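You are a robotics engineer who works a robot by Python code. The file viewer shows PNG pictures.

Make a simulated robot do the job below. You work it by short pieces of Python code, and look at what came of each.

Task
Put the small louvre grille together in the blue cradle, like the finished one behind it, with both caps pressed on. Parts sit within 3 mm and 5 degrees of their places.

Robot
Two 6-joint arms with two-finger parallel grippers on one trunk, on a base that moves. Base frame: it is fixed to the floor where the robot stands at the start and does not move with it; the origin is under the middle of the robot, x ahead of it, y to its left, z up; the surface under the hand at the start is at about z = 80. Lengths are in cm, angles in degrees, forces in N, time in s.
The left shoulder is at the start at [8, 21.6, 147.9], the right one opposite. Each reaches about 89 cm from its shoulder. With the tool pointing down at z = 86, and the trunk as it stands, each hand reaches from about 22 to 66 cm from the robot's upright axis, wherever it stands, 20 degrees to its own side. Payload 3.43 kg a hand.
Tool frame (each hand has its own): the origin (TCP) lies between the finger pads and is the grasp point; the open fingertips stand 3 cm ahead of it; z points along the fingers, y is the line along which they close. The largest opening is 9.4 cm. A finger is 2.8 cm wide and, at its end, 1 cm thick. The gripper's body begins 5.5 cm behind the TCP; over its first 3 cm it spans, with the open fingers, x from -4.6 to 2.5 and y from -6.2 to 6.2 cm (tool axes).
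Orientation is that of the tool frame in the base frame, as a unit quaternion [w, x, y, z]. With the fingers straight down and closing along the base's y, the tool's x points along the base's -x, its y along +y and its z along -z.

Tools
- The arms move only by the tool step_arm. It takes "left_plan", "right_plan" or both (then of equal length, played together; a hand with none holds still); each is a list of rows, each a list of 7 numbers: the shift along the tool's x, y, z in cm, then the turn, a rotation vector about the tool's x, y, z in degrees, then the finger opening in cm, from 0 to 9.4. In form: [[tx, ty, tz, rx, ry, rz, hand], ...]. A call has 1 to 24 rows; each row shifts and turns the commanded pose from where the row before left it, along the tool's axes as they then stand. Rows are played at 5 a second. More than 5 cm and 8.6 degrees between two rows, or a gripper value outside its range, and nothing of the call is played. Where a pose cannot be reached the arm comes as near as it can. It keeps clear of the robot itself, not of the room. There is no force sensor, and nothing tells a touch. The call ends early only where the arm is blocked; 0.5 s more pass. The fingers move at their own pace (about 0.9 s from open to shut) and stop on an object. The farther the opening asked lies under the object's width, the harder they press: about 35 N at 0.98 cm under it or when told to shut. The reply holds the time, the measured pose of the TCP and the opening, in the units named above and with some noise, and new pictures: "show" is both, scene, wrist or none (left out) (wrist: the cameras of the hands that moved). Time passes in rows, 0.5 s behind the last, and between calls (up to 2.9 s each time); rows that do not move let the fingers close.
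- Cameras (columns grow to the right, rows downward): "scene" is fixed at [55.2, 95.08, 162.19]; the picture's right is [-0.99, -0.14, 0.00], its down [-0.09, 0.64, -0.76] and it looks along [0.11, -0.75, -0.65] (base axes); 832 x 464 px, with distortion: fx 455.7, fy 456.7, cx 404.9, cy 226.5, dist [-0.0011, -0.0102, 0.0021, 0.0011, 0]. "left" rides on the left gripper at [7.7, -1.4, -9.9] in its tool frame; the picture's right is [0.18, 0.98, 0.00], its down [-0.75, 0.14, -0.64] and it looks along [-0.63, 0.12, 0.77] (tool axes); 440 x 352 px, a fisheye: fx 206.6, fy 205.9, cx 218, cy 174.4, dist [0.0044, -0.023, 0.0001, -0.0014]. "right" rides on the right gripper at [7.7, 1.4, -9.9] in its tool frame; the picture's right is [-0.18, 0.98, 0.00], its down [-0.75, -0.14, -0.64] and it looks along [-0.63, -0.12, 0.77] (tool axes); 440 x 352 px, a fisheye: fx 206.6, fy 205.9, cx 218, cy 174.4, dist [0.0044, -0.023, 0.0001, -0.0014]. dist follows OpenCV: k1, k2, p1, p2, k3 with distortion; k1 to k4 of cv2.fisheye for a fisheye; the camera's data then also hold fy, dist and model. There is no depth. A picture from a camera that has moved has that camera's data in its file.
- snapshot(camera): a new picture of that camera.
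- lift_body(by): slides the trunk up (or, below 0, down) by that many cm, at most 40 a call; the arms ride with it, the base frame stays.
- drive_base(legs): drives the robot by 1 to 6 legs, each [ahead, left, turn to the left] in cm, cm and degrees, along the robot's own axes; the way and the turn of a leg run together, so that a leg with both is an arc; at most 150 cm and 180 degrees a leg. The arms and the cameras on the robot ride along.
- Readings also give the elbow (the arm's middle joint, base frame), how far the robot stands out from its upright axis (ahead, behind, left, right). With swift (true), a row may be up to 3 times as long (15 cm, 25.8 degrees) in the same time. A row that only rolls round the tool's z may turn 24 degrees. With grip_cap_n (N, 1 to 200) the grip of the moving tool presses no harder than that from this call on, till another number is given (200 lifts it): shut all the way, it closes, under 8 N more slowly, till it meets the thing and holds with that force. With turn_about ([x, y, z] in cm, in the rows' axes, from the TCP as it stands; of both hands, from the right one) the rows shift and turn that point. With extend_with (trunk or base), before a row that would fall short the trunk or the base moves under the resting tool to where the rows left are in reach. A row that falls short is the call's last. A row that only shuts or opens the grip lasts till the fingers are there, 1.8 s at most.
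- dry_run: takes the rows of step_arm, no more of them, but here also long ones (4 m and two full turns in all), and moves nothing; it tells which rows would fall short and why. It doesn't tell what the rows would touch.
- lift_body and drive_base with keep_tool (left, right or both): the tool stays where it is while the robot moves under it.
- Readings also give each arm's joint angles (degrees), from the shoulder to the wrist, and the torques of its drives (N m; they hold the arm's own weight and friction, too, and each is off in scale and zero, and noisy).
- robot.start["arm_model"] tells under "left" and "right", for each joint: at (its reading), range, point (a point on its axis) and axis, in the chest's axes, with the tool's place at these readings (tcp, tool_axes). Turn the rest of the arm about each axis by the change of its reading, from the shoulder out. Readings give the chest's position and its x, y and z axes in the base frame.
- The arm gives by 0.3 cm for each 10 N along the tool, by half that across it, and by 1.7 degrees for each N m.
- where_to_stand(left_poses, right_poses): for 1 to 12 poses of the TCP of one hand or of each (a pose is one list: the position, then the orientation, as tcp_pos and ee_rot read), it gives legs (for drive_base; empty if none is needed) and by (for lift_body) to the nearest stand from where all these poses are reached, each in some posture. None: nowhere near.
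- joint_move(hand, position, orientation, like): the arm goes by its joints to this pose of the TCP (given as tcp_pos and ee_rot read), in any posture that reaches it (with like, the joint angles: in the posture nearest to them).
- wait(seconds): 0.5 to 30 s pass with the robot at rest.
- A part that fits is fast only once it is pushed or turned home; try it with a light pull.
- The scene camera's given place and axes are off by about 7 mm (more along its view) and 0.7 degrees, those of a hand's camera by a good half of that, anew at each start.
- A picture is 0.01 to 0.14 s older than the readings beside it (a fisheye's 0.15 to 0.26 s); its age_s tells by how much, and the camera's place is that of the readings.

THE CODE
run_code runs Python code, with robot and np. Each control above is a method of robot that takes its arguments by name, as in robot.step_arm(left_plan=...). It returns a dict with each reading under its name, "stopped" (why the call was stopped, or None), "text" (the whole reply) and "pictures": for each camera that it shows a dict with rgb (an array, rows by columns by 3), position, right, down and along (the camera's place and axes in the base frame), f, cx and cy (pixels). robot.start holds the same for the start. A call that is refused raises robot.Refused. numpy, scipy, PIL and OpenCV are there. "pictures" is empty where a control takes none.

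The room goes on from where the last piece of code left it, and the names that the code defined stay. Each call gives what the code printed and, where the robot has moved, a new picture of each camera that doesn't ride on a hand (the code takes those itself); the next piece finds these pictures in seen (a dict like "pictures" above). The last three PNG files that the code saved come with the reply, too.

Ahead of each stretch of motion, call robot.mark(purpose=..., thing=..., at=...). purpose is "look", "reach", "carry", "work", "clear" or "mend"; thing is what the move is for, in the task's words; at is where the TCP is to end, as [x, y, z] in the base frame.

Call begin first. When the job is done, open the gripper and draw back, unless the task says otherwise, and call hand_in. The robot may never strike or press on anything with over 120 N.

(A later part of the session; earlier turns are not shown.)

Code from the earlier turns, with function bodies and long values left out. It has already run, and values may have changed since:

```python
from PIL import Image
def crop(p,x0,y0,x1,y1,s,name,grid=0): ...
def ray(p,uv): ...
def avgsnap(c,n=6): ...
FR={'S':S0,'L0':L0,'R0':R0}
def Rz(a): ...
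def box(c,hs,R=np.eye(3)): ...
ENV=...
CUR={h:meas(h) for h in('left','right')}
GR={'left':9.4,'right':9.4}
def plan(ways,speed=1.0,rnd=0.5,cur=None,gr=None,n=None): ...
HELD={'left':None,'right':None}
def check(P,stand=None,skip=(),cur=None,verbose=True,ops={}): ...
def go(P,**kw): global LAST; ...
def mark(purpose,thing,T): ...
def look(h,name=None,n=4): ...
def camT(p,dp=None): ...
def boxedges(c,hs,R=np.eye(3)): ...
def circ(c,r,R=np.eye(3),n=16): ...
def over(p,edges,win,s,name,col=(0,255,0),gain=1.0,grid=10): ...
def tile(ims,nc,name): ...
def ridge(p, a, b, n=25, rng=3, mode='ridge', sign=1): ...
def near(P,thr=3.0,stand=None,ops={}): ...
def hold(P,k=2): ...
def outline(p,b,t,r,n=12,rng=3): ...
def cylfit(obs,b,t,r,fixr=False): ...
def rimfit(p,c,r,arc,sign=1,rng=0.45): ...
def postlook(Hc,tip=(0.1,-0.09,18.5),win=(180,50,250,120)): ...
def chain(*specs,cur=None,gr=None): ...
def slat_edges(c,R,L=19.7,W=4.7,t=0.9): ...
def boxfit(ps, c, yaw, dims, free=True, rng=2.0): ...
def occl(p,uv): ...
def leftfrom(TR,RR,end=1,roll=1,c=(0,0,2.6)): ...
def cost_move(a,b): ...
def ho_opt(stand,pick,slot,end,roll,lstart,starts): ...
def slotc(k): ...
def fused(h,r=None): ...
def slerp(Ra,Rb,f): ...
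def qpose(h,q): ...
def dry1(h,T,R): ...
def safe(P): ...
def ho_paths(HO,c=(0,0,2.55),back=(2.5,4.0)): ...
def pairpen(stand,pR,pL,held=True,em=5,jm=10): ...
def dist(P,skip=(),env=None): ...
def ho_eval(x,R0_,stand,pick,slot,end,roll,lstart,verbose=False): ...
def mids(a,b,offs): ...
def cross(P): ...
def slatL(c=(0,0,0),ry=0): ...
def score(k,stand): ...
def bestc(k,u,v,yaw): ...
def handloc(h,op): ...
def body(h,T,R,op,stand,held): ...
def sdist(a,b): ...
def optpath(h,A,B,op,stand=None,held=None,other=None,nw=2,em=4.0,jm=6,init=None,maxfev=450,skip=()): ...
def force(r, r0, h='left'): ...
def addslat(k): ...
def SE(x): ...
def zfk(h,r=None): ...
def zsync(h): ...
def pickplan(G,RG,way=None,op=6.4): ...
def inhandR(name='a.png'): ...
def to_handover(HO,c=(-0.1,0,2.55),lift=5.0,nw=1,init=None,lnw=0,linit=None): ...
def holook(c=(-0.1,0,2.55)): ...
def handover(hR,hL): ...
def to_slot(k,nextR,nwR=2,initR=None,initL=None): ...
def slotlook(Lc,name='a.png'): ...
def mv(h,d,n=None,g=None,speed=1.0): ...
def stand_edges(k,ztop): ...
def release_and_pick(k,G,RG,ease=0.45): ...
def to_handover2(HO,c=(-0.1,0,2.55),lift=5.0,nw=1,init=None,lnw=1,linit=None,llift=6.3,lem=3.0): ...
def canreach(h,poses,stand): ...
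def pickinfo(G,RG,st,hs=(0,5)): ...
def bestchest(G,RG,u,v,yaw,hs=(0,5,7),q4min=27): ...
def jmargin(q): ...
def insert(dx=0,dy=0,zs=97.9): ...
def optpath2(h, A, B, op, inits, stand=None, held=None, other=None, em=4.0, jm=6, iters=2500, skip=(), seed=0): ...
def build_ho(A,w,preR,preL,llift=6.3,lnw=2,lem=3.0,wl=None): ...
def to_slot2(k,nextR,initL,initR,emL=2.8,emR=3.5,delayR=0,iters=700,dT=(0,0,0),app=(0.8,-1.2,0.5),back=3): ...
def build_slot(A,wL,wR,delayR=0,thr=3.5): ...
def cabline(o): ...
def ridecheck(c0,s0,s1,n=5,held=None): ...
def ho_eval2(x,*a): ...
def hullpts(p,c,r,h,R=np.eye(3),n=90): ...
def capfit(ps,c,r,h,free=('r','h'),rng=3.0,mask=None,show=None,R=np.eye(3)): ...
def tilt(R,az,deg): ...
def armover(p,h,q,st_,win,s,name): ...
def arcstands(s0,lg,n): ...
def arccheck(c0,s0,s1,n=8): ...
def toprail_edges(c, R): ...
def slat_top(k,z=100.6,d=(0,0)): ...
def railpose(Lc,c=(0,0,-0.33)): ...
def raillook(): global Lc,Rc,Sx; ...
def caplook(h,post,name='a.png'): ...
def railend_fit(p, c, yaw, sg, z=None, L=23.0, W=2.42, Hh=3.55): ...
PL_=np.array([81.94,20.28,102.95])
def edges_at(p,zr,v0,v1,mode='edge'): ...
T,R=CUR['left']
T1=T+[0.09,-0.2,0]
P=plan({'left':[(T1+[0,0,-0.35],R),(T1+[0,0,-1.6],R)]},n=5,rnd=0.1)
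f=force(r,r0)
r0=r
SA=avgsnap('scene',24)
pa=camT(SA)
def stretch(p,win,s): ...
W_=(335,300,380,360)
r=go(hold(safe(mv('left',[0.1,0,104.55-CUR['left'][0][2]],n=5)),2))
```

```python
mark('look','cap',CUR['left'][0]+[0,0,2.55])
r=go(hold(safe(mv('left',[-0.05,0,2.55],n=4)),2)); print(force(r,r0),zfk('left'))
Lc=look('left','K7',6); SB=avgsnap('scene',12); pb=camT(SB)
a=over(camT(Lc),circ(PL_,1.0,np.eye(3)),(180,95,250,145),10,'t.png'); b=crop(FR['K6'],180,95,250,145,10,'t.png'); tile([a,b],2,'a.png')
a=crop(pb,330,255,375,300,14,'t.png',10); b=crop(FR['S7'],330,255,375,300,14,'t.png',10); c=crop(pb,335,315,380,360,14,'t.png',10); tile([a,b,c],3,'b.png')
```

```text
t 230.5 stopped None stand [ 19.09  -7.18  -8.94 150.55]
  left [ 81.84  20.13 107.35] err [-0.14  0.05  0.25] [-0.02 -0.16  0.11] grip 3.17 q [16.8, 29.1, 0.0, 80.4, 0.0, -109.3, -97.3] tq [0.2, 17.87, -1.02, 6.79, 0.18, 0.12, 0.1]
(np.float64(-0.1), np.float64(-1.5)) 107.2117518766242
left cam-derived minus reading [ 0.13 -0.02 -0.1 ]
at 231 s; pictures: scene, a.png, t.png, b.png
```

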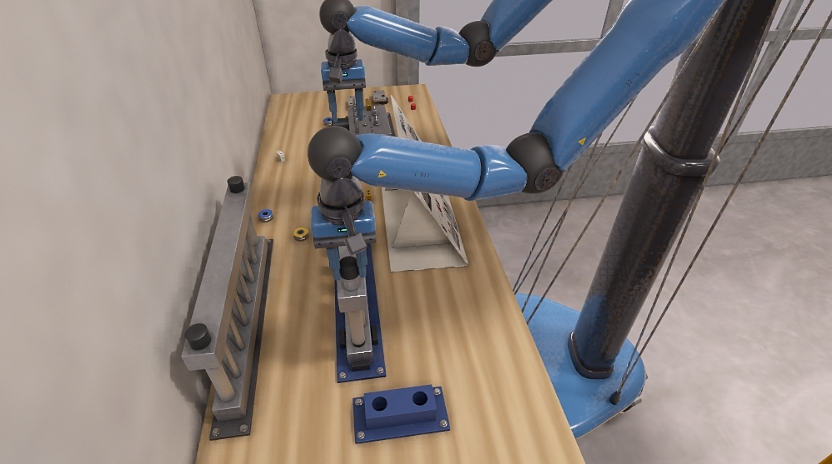

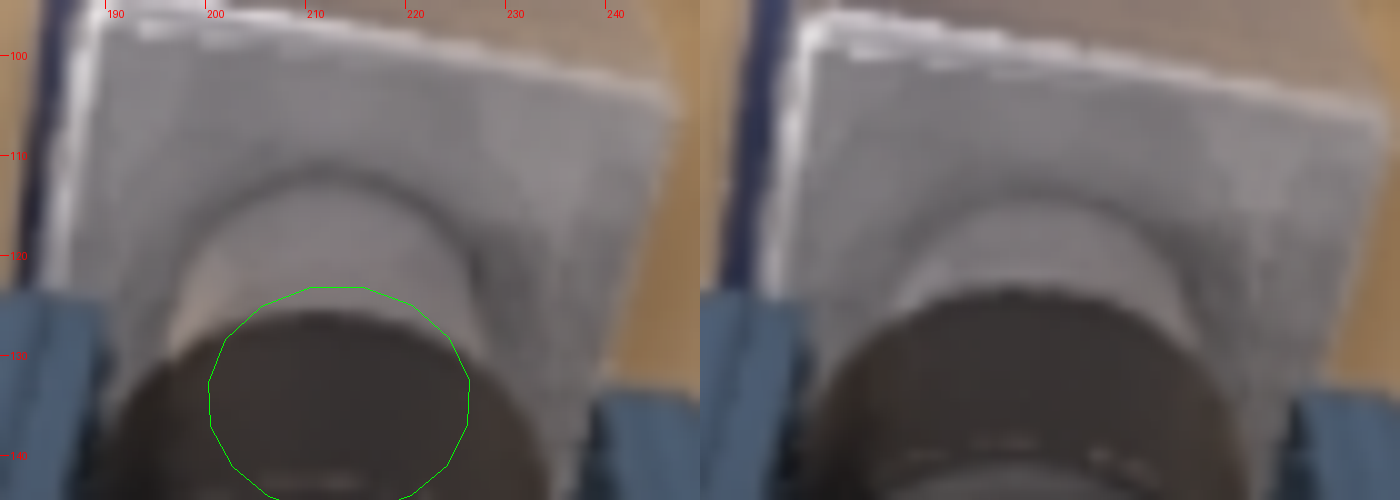

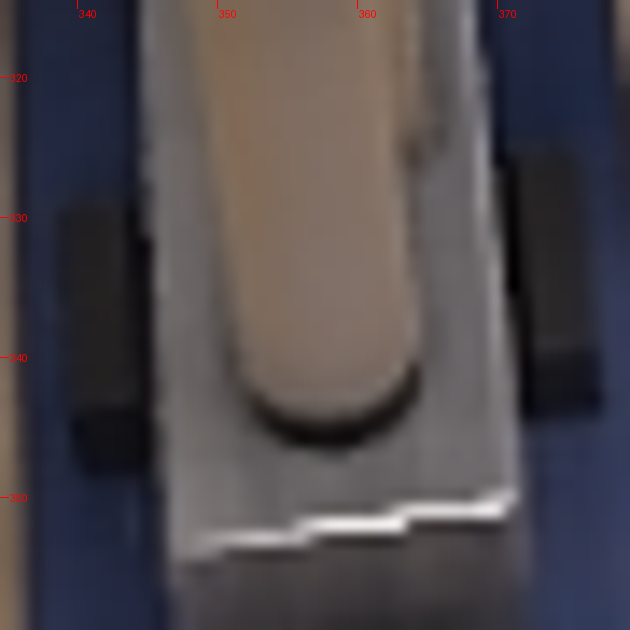

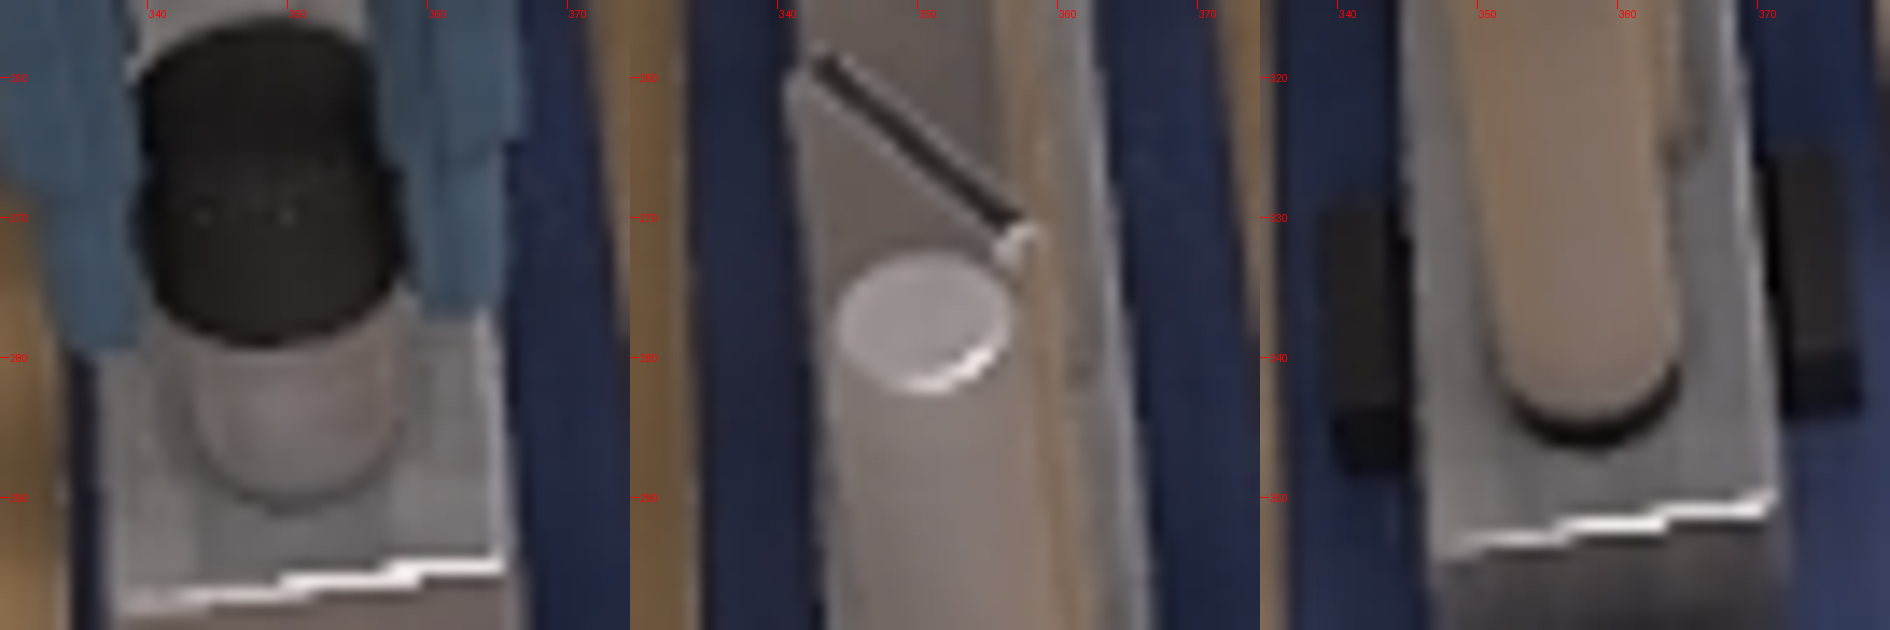

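```python
r0=r; mark('carry','post with its cap',[81.95,20.25,104.0])
r=go(safe(mv('left',[0.02,0.03,-1.2],n=4))); f=force(r,r0); print(f)
if max(f)<4:
    r=go(hold(safe(mv('left',[0,0,103.2-CUR['left'][0][2]],n=5)),1)); print(force(r,r0),zfk('left'))
Lc=caplook('left',PL_); pb=camT(avgsnap('scene',12))
tile([crop(pb,335,315,380,360,14,'t.png',10),crop(FR['Spress'],335,315,380,360,14,'t.png',10)],2,'b.png')
```

```text
t 231.5 stopped None stand [ 19.07  -7.18  -8.94 150.55]
  left [ 81.97  20.12 106.14] err [-0.03  0.01  0.24] [-0.02 -0.16  0.11] grip 3.17 q [16.8, 28.7, 0.0, 78.8, 0.0, -107.3, -97.4] tq [0.23, 17.25, -1.12, 7.07, 0.13, 0.18, 0.11]
(np.float64(-0.7), np.float64(1.2))
t 232.8 stopped None stand [ 18.78  -7.12  -8.93 150.58]
  left [ 81.94  20.19 104.12] err [-0.06  0.08  0.92] [ 0.14 -0.18  0.11] grip 3.17 q [16.8, 28.5, 0.0, 75.3, 0.0, -103.6, -97.4] tq [-0.06, 10.6, -1.08, 3.21, 0.18, 0.55, 0.12]
(np.float64(11.7), np.float64(14.1)) 103.86385630960012
left cam-derived minus reading [ 0.07 -0.04 -0.04]
TCP [ 81.97  20.17 104.1 ]
at 233 s; pictures: scene, a.png, t.png, b.png
```

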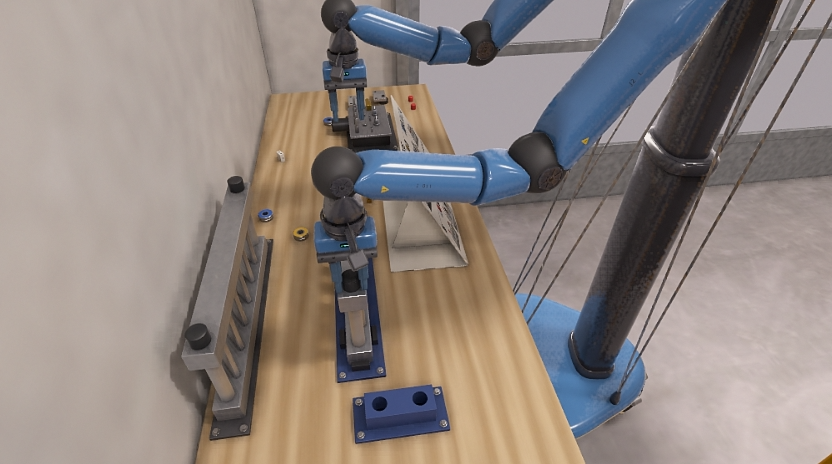

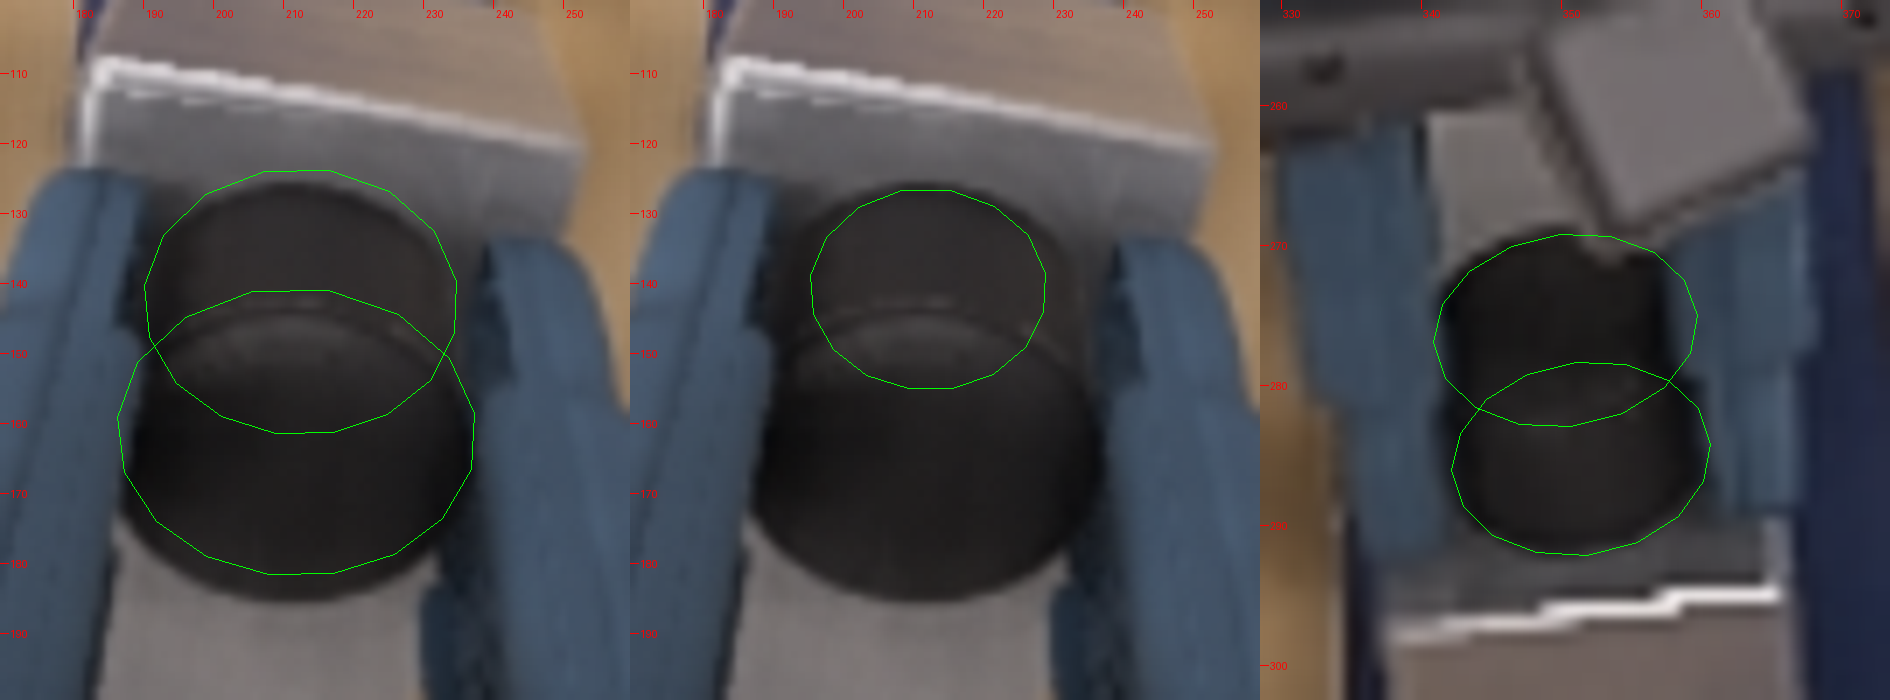

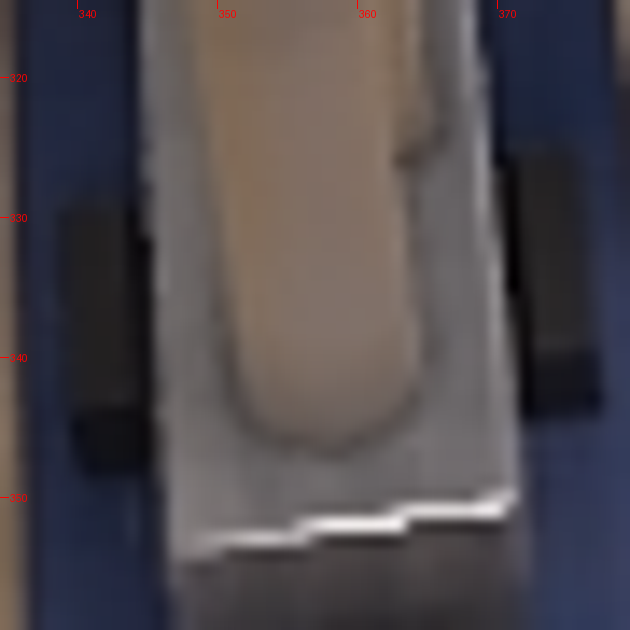

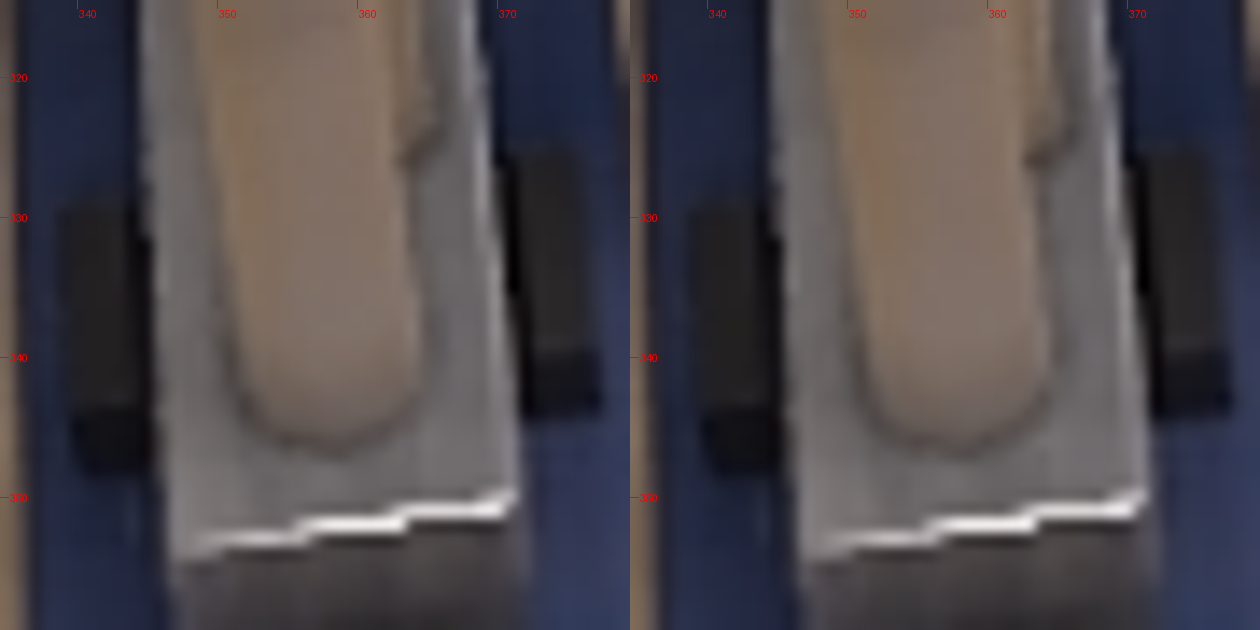

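```python
T,R=CUR['left']; T1=np.array([T[0],T[1],103.85]); HELD['left']=None
ENV['cap1']=box(np.array([81.95,20.25,102.1]),[1.6,1.6,1.2],np.eye(3))
P0={'left':[(T1,R,0),(T1,R,5.2)]}
AL=(T1+[0,0,4.2],R); EL=(np.array([71,25,110.]),tilt(R,20,22))
L_=[(T1+[0,0,4.2*f],R,5.2) for f in (0.22,0.68,1.0)]+plan({'left':[EL]},cur={'left':AL},gr={'left':5.2})['left']
TR,RR=CUR['right']; ER=(np.array([76,-33,116.5]),tilt(RR,-5,18))
R_=plan({'right':[ER]},n=len(L_))['right']
P={'left':L_,'right':R_}; c_=check(P); near(P,3)
safe({'left':P0['left']+P['left'],'right':[CUR['right']+(GR['right'],)]*2+P['right']})
assert c_['left'][0][0]>2 and c_['right'][0][0]>2 and c_['left'][2][0]>0.3
mark('clear','cap',EL[0]); r=go(P0); assert r['left_grip_width']>4.8
r=go(hold(P,1))
SF=avgsnap('scene',16); pf=camT(SF); Lc=look('left','END',6)
crop(SF,160,130,420,450,3,'a.png'); crop(Lc,0,0,440,352,3,'b.png')
```

```text
left joint (4.9, 'j6', 2) arm (16.61, 'cap1', 0) hand (0.94, 'cap1', 0) held (99,) dq 13 q [  25.    4.    0.  119.   -2. -101. -106.]
right joint (3.8, 'j6', 2) arm (16.22, 'sheet', 0) hand (6.77, 'cap2', 0) held (99,) dq 6 q [  -5.   26.    0.  102.   -1. -110.   86.]
rows 8 between arms 30.7
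left near {('hand', 'postL'): (1.29, 0), ('hand', 'slat0'): (2.86, 0), ('hand', 'toprail'): (1.21, 0), ('hand', 'cap1'): (0.94, 0)}
right near {}
t 233.7 stopped None stand [ 19.    -7.01  -8.95 150.55]
  left [ 82.05  20.09 104.06] err [ 0.05 -0.02  0.21] [0.   0.   0.11] grip 5.16 q [16.8, 28.4, 0.0, 75.7, 0.0, -104.0, -97.3] tq [0.62, 14.91, -1.1, 5.8, -0.06, 0.16, 0.11]
t 236.6 stopped None stand [ 19.16  -7.02  -8.94 150.52]
  left [ 70.97  25.14 110.1 ] err [-0.03  0.14  0.1 ] [ 0.09 -0.04  0.01] grip 5.19 q [24.5, 3.9, 0.0, 119.7, -1.8, -101.5, -105.8] tq [0.77, 8.72, -1.09, 6.75, 0.02, 0.69, 0.02]
  right [ 75.8  -33.16 116.66] err [-0.2  -0.16  0.16] [0.01 0.16 0.29] grip 4.98 q [-5.2, 25.1, 0.0, 103.3, -0.3, -110.5, 85.4] tq [-0.28, 13.95, 0.07, 6.53, 0.13, 0.44, -0.02]
left cam-derived minus reading [ 0.06 -0.12 -0.08]
at 237 s; pictures: scene, a.png, b.png
```

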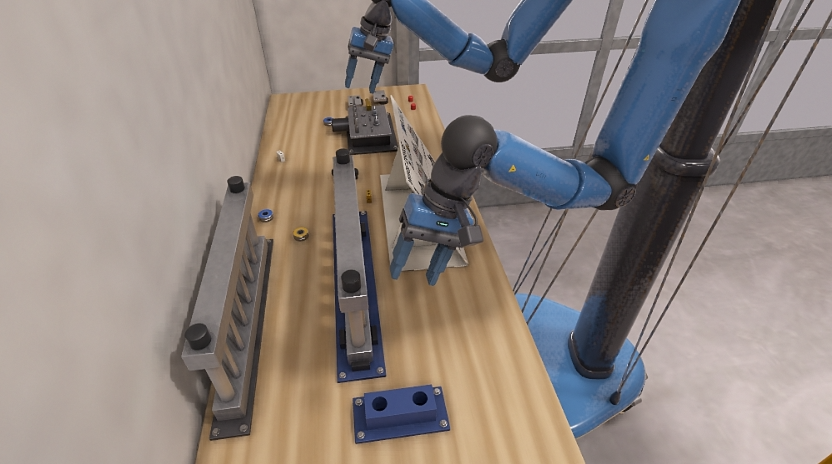

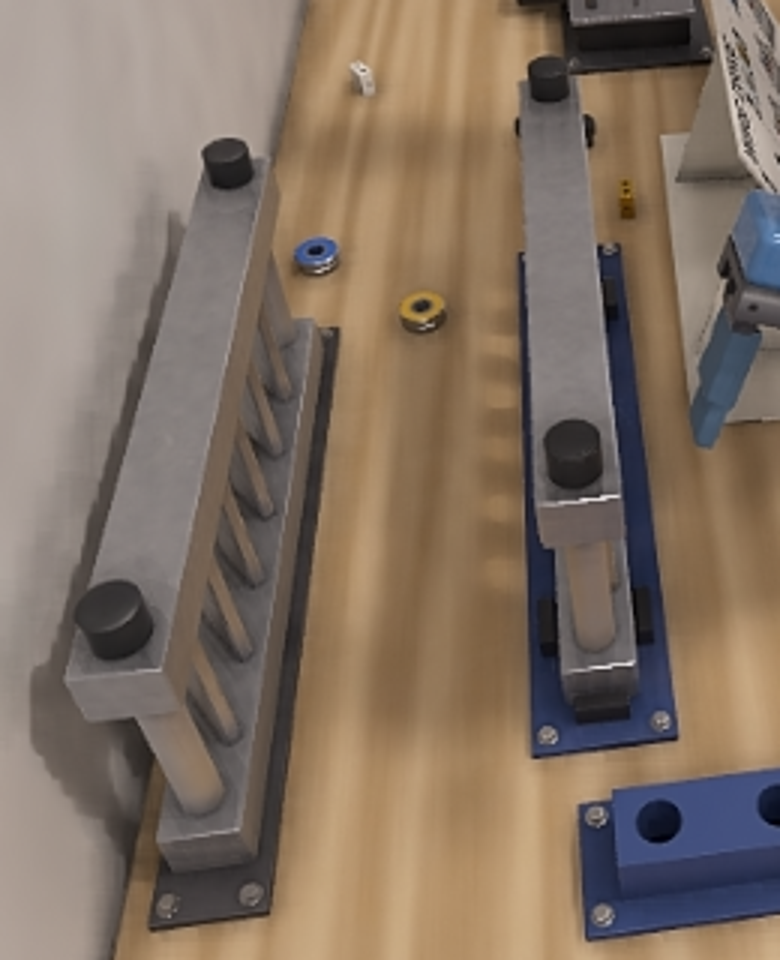

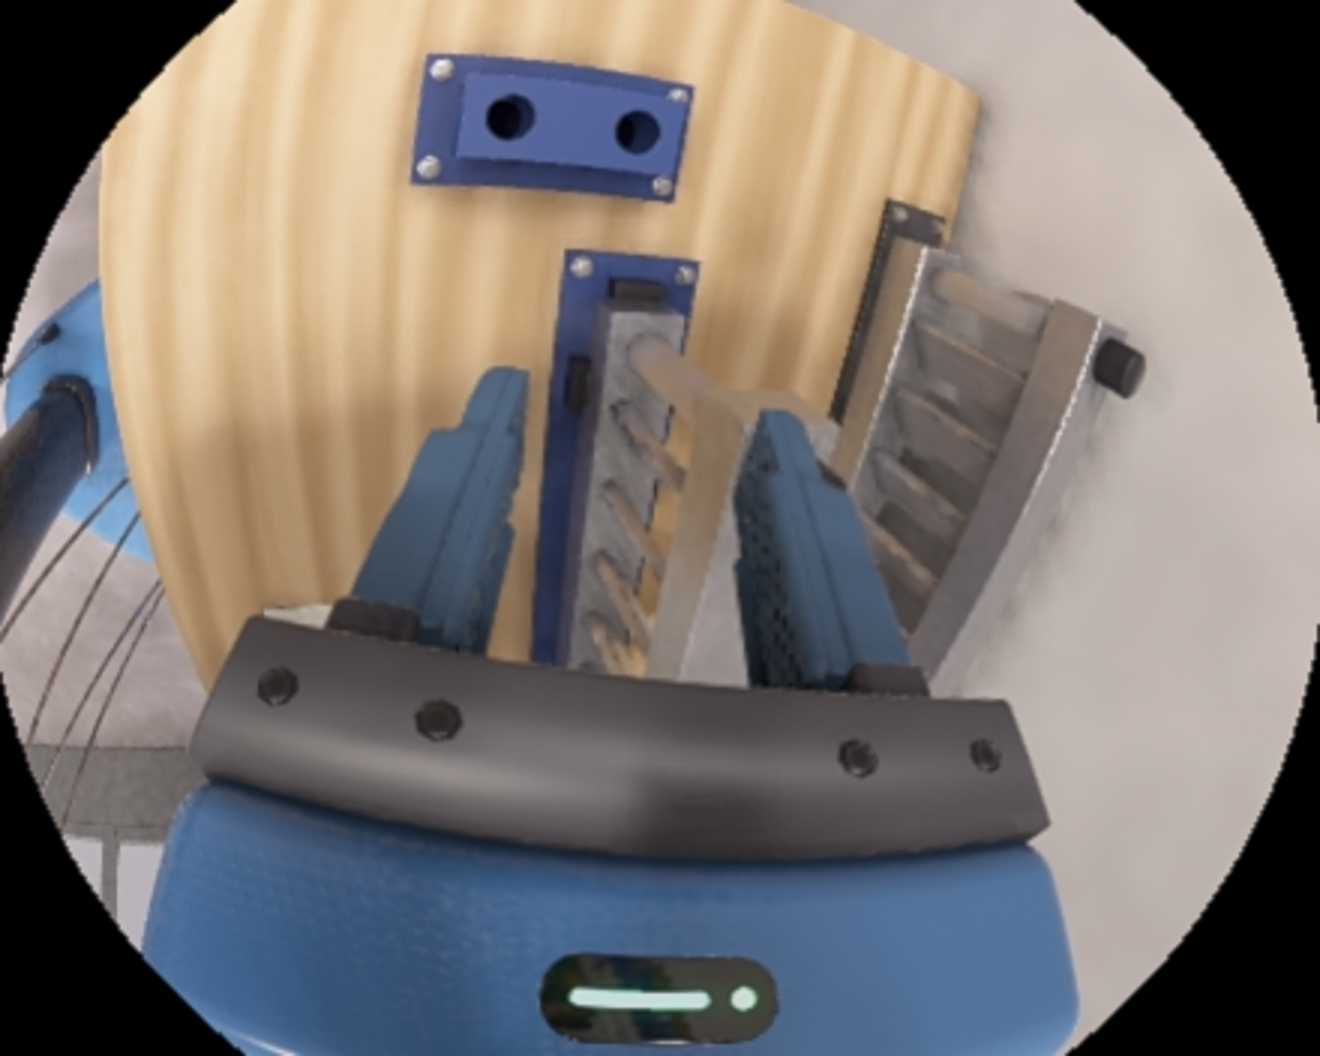

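```python
def onplane(p,uv,z):
    d=ray(p,uv); return p['position']+d*((z-p['position'][2])/d[:,2])[:,None]
for nm,u,vend in (('mine',81.95,22.7),('model',106.1,30.95)):
    o={}
    for part,z in (('bottom',84.63),('top',100.67)):
        X=onplane(pf,ridge(pf,(u-1.7,vend,z),(u+1.7,vend,z),12,2.5,'ridge'),z); o[part]=round(float(np.median(X[:,1])),2)
    print(nm,'end ridge v',o)
    capfit([pf],np.array([u,vend-2.42,100.9]),1.62,2.33,free=()); capfit([pf],np.array([u+0.3,vend-43.5,100.9]),1.62,2.33,free=(),rng=1.6,mask=lambda p,x:np.ones(len(x),bool))
E=toprail_edges(np.array([82.1,-0.25,100.67]),Rz(0.4))[:12]+boxedges(np.array([82.1,-0.2,82.7]),[2.42,23,1.93],Rz(0.4))
for c in ((81.95,20.28),(82.25,-20.82)): E+=circ(np.r_[c,100.9],1.62,np.eye(3))+circ(np.r_[c,103.23],1.62,np.eye(3))
a=over(pf,E,(320,260,390,385),7,'t.png'); b=over(pf,E,(315,135,385,260),7,'t.png'); c=over(camT(Lc),E,(170,80,290,230),5,'t.png'); tile([a,b,c],3,'a.png')
S0i=dict(robot.start['pictures']['scene']); tile([crop(S0i,180,70,500,464,2,'t.png'),crop(SF,180,70,500,464,2,'t.png')],2,'b.png')
```

```text
mine end ridge v {'bottom': 22.83, 'top': 22.63}
cap [ 81.98  20.25 100.9    1.62   2.33] med res 0.14 [60]
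cap [ 82.27 -20.88 100.9    1.62   2.33] med res 0.14 [58]
model end ridge v {'bottom': 31.07, 'top': 30.89}
cap [106.04  28.53 100.9    1.62   2.33] med res 0.18 [60]
cap [106.29 -12.52 100.9    1.62   2.33] med res 0.15 [60]
at 237 s; pictures: a.png, t.png, b.png
```

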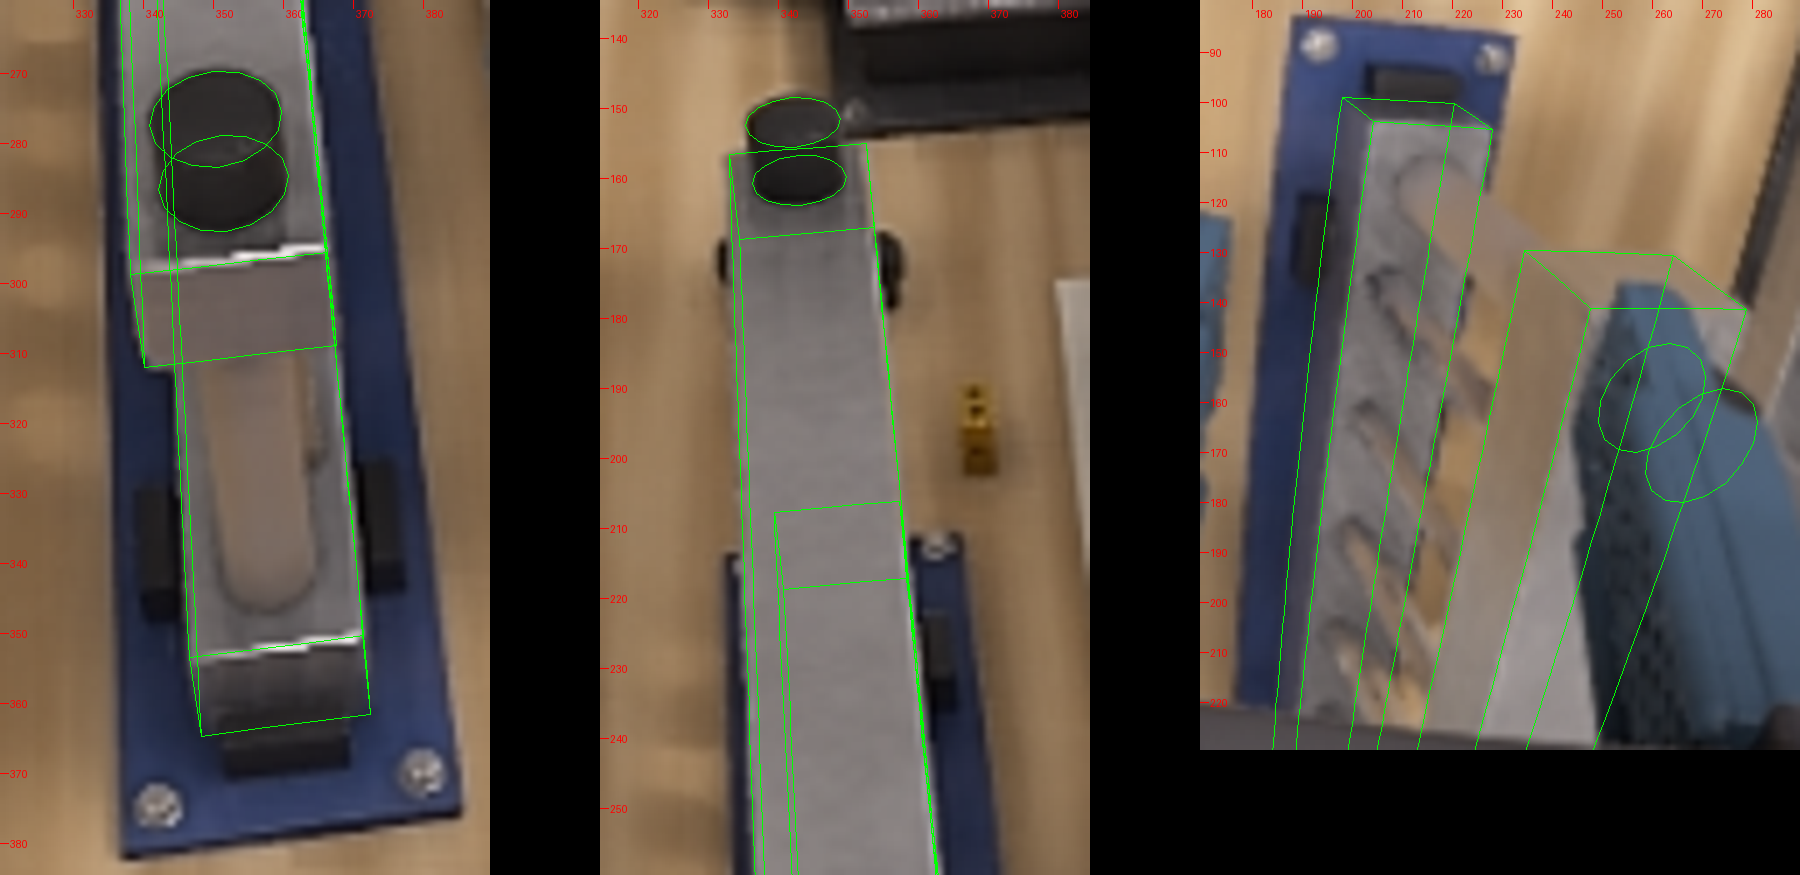

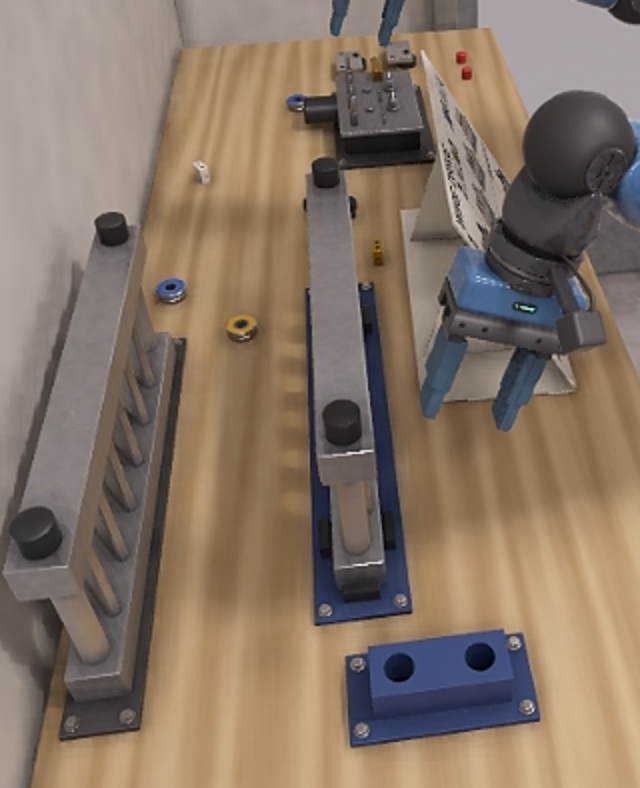

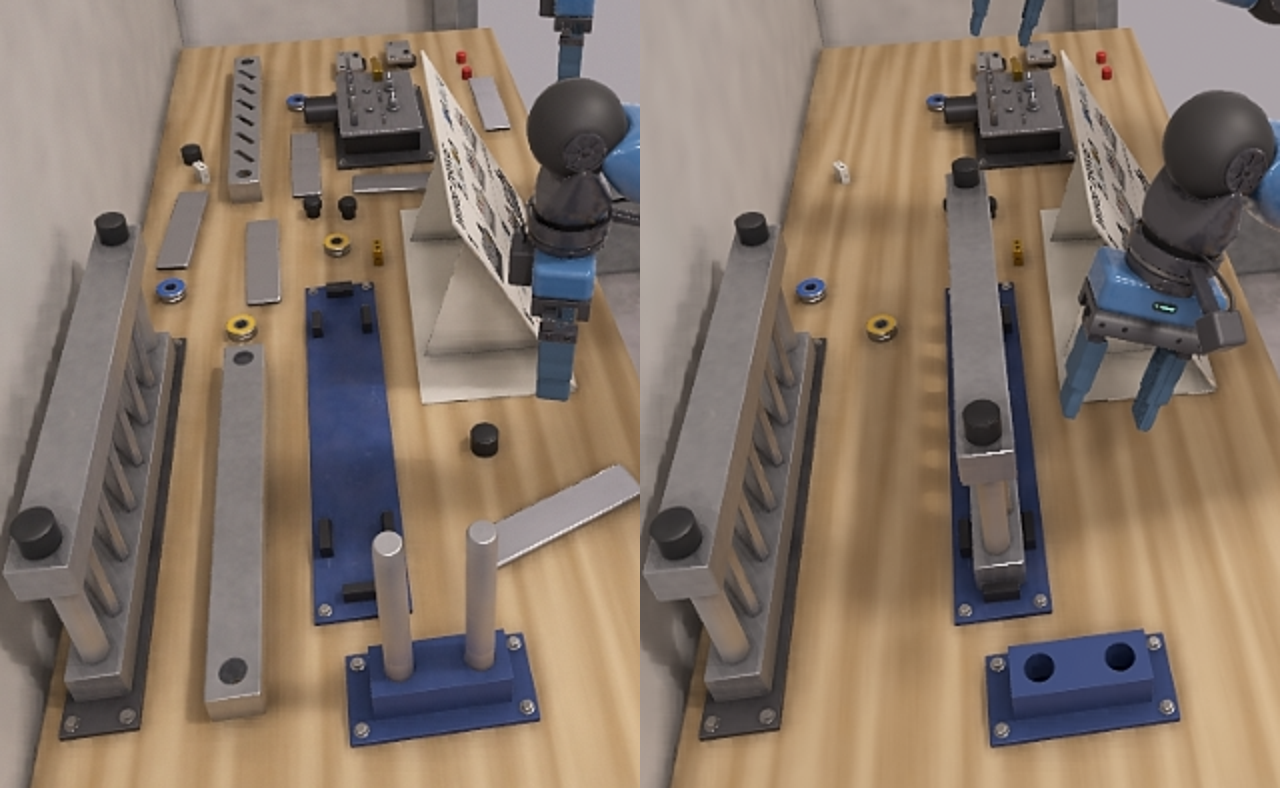

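Request:
hand_in()

```text
Handed in.
```

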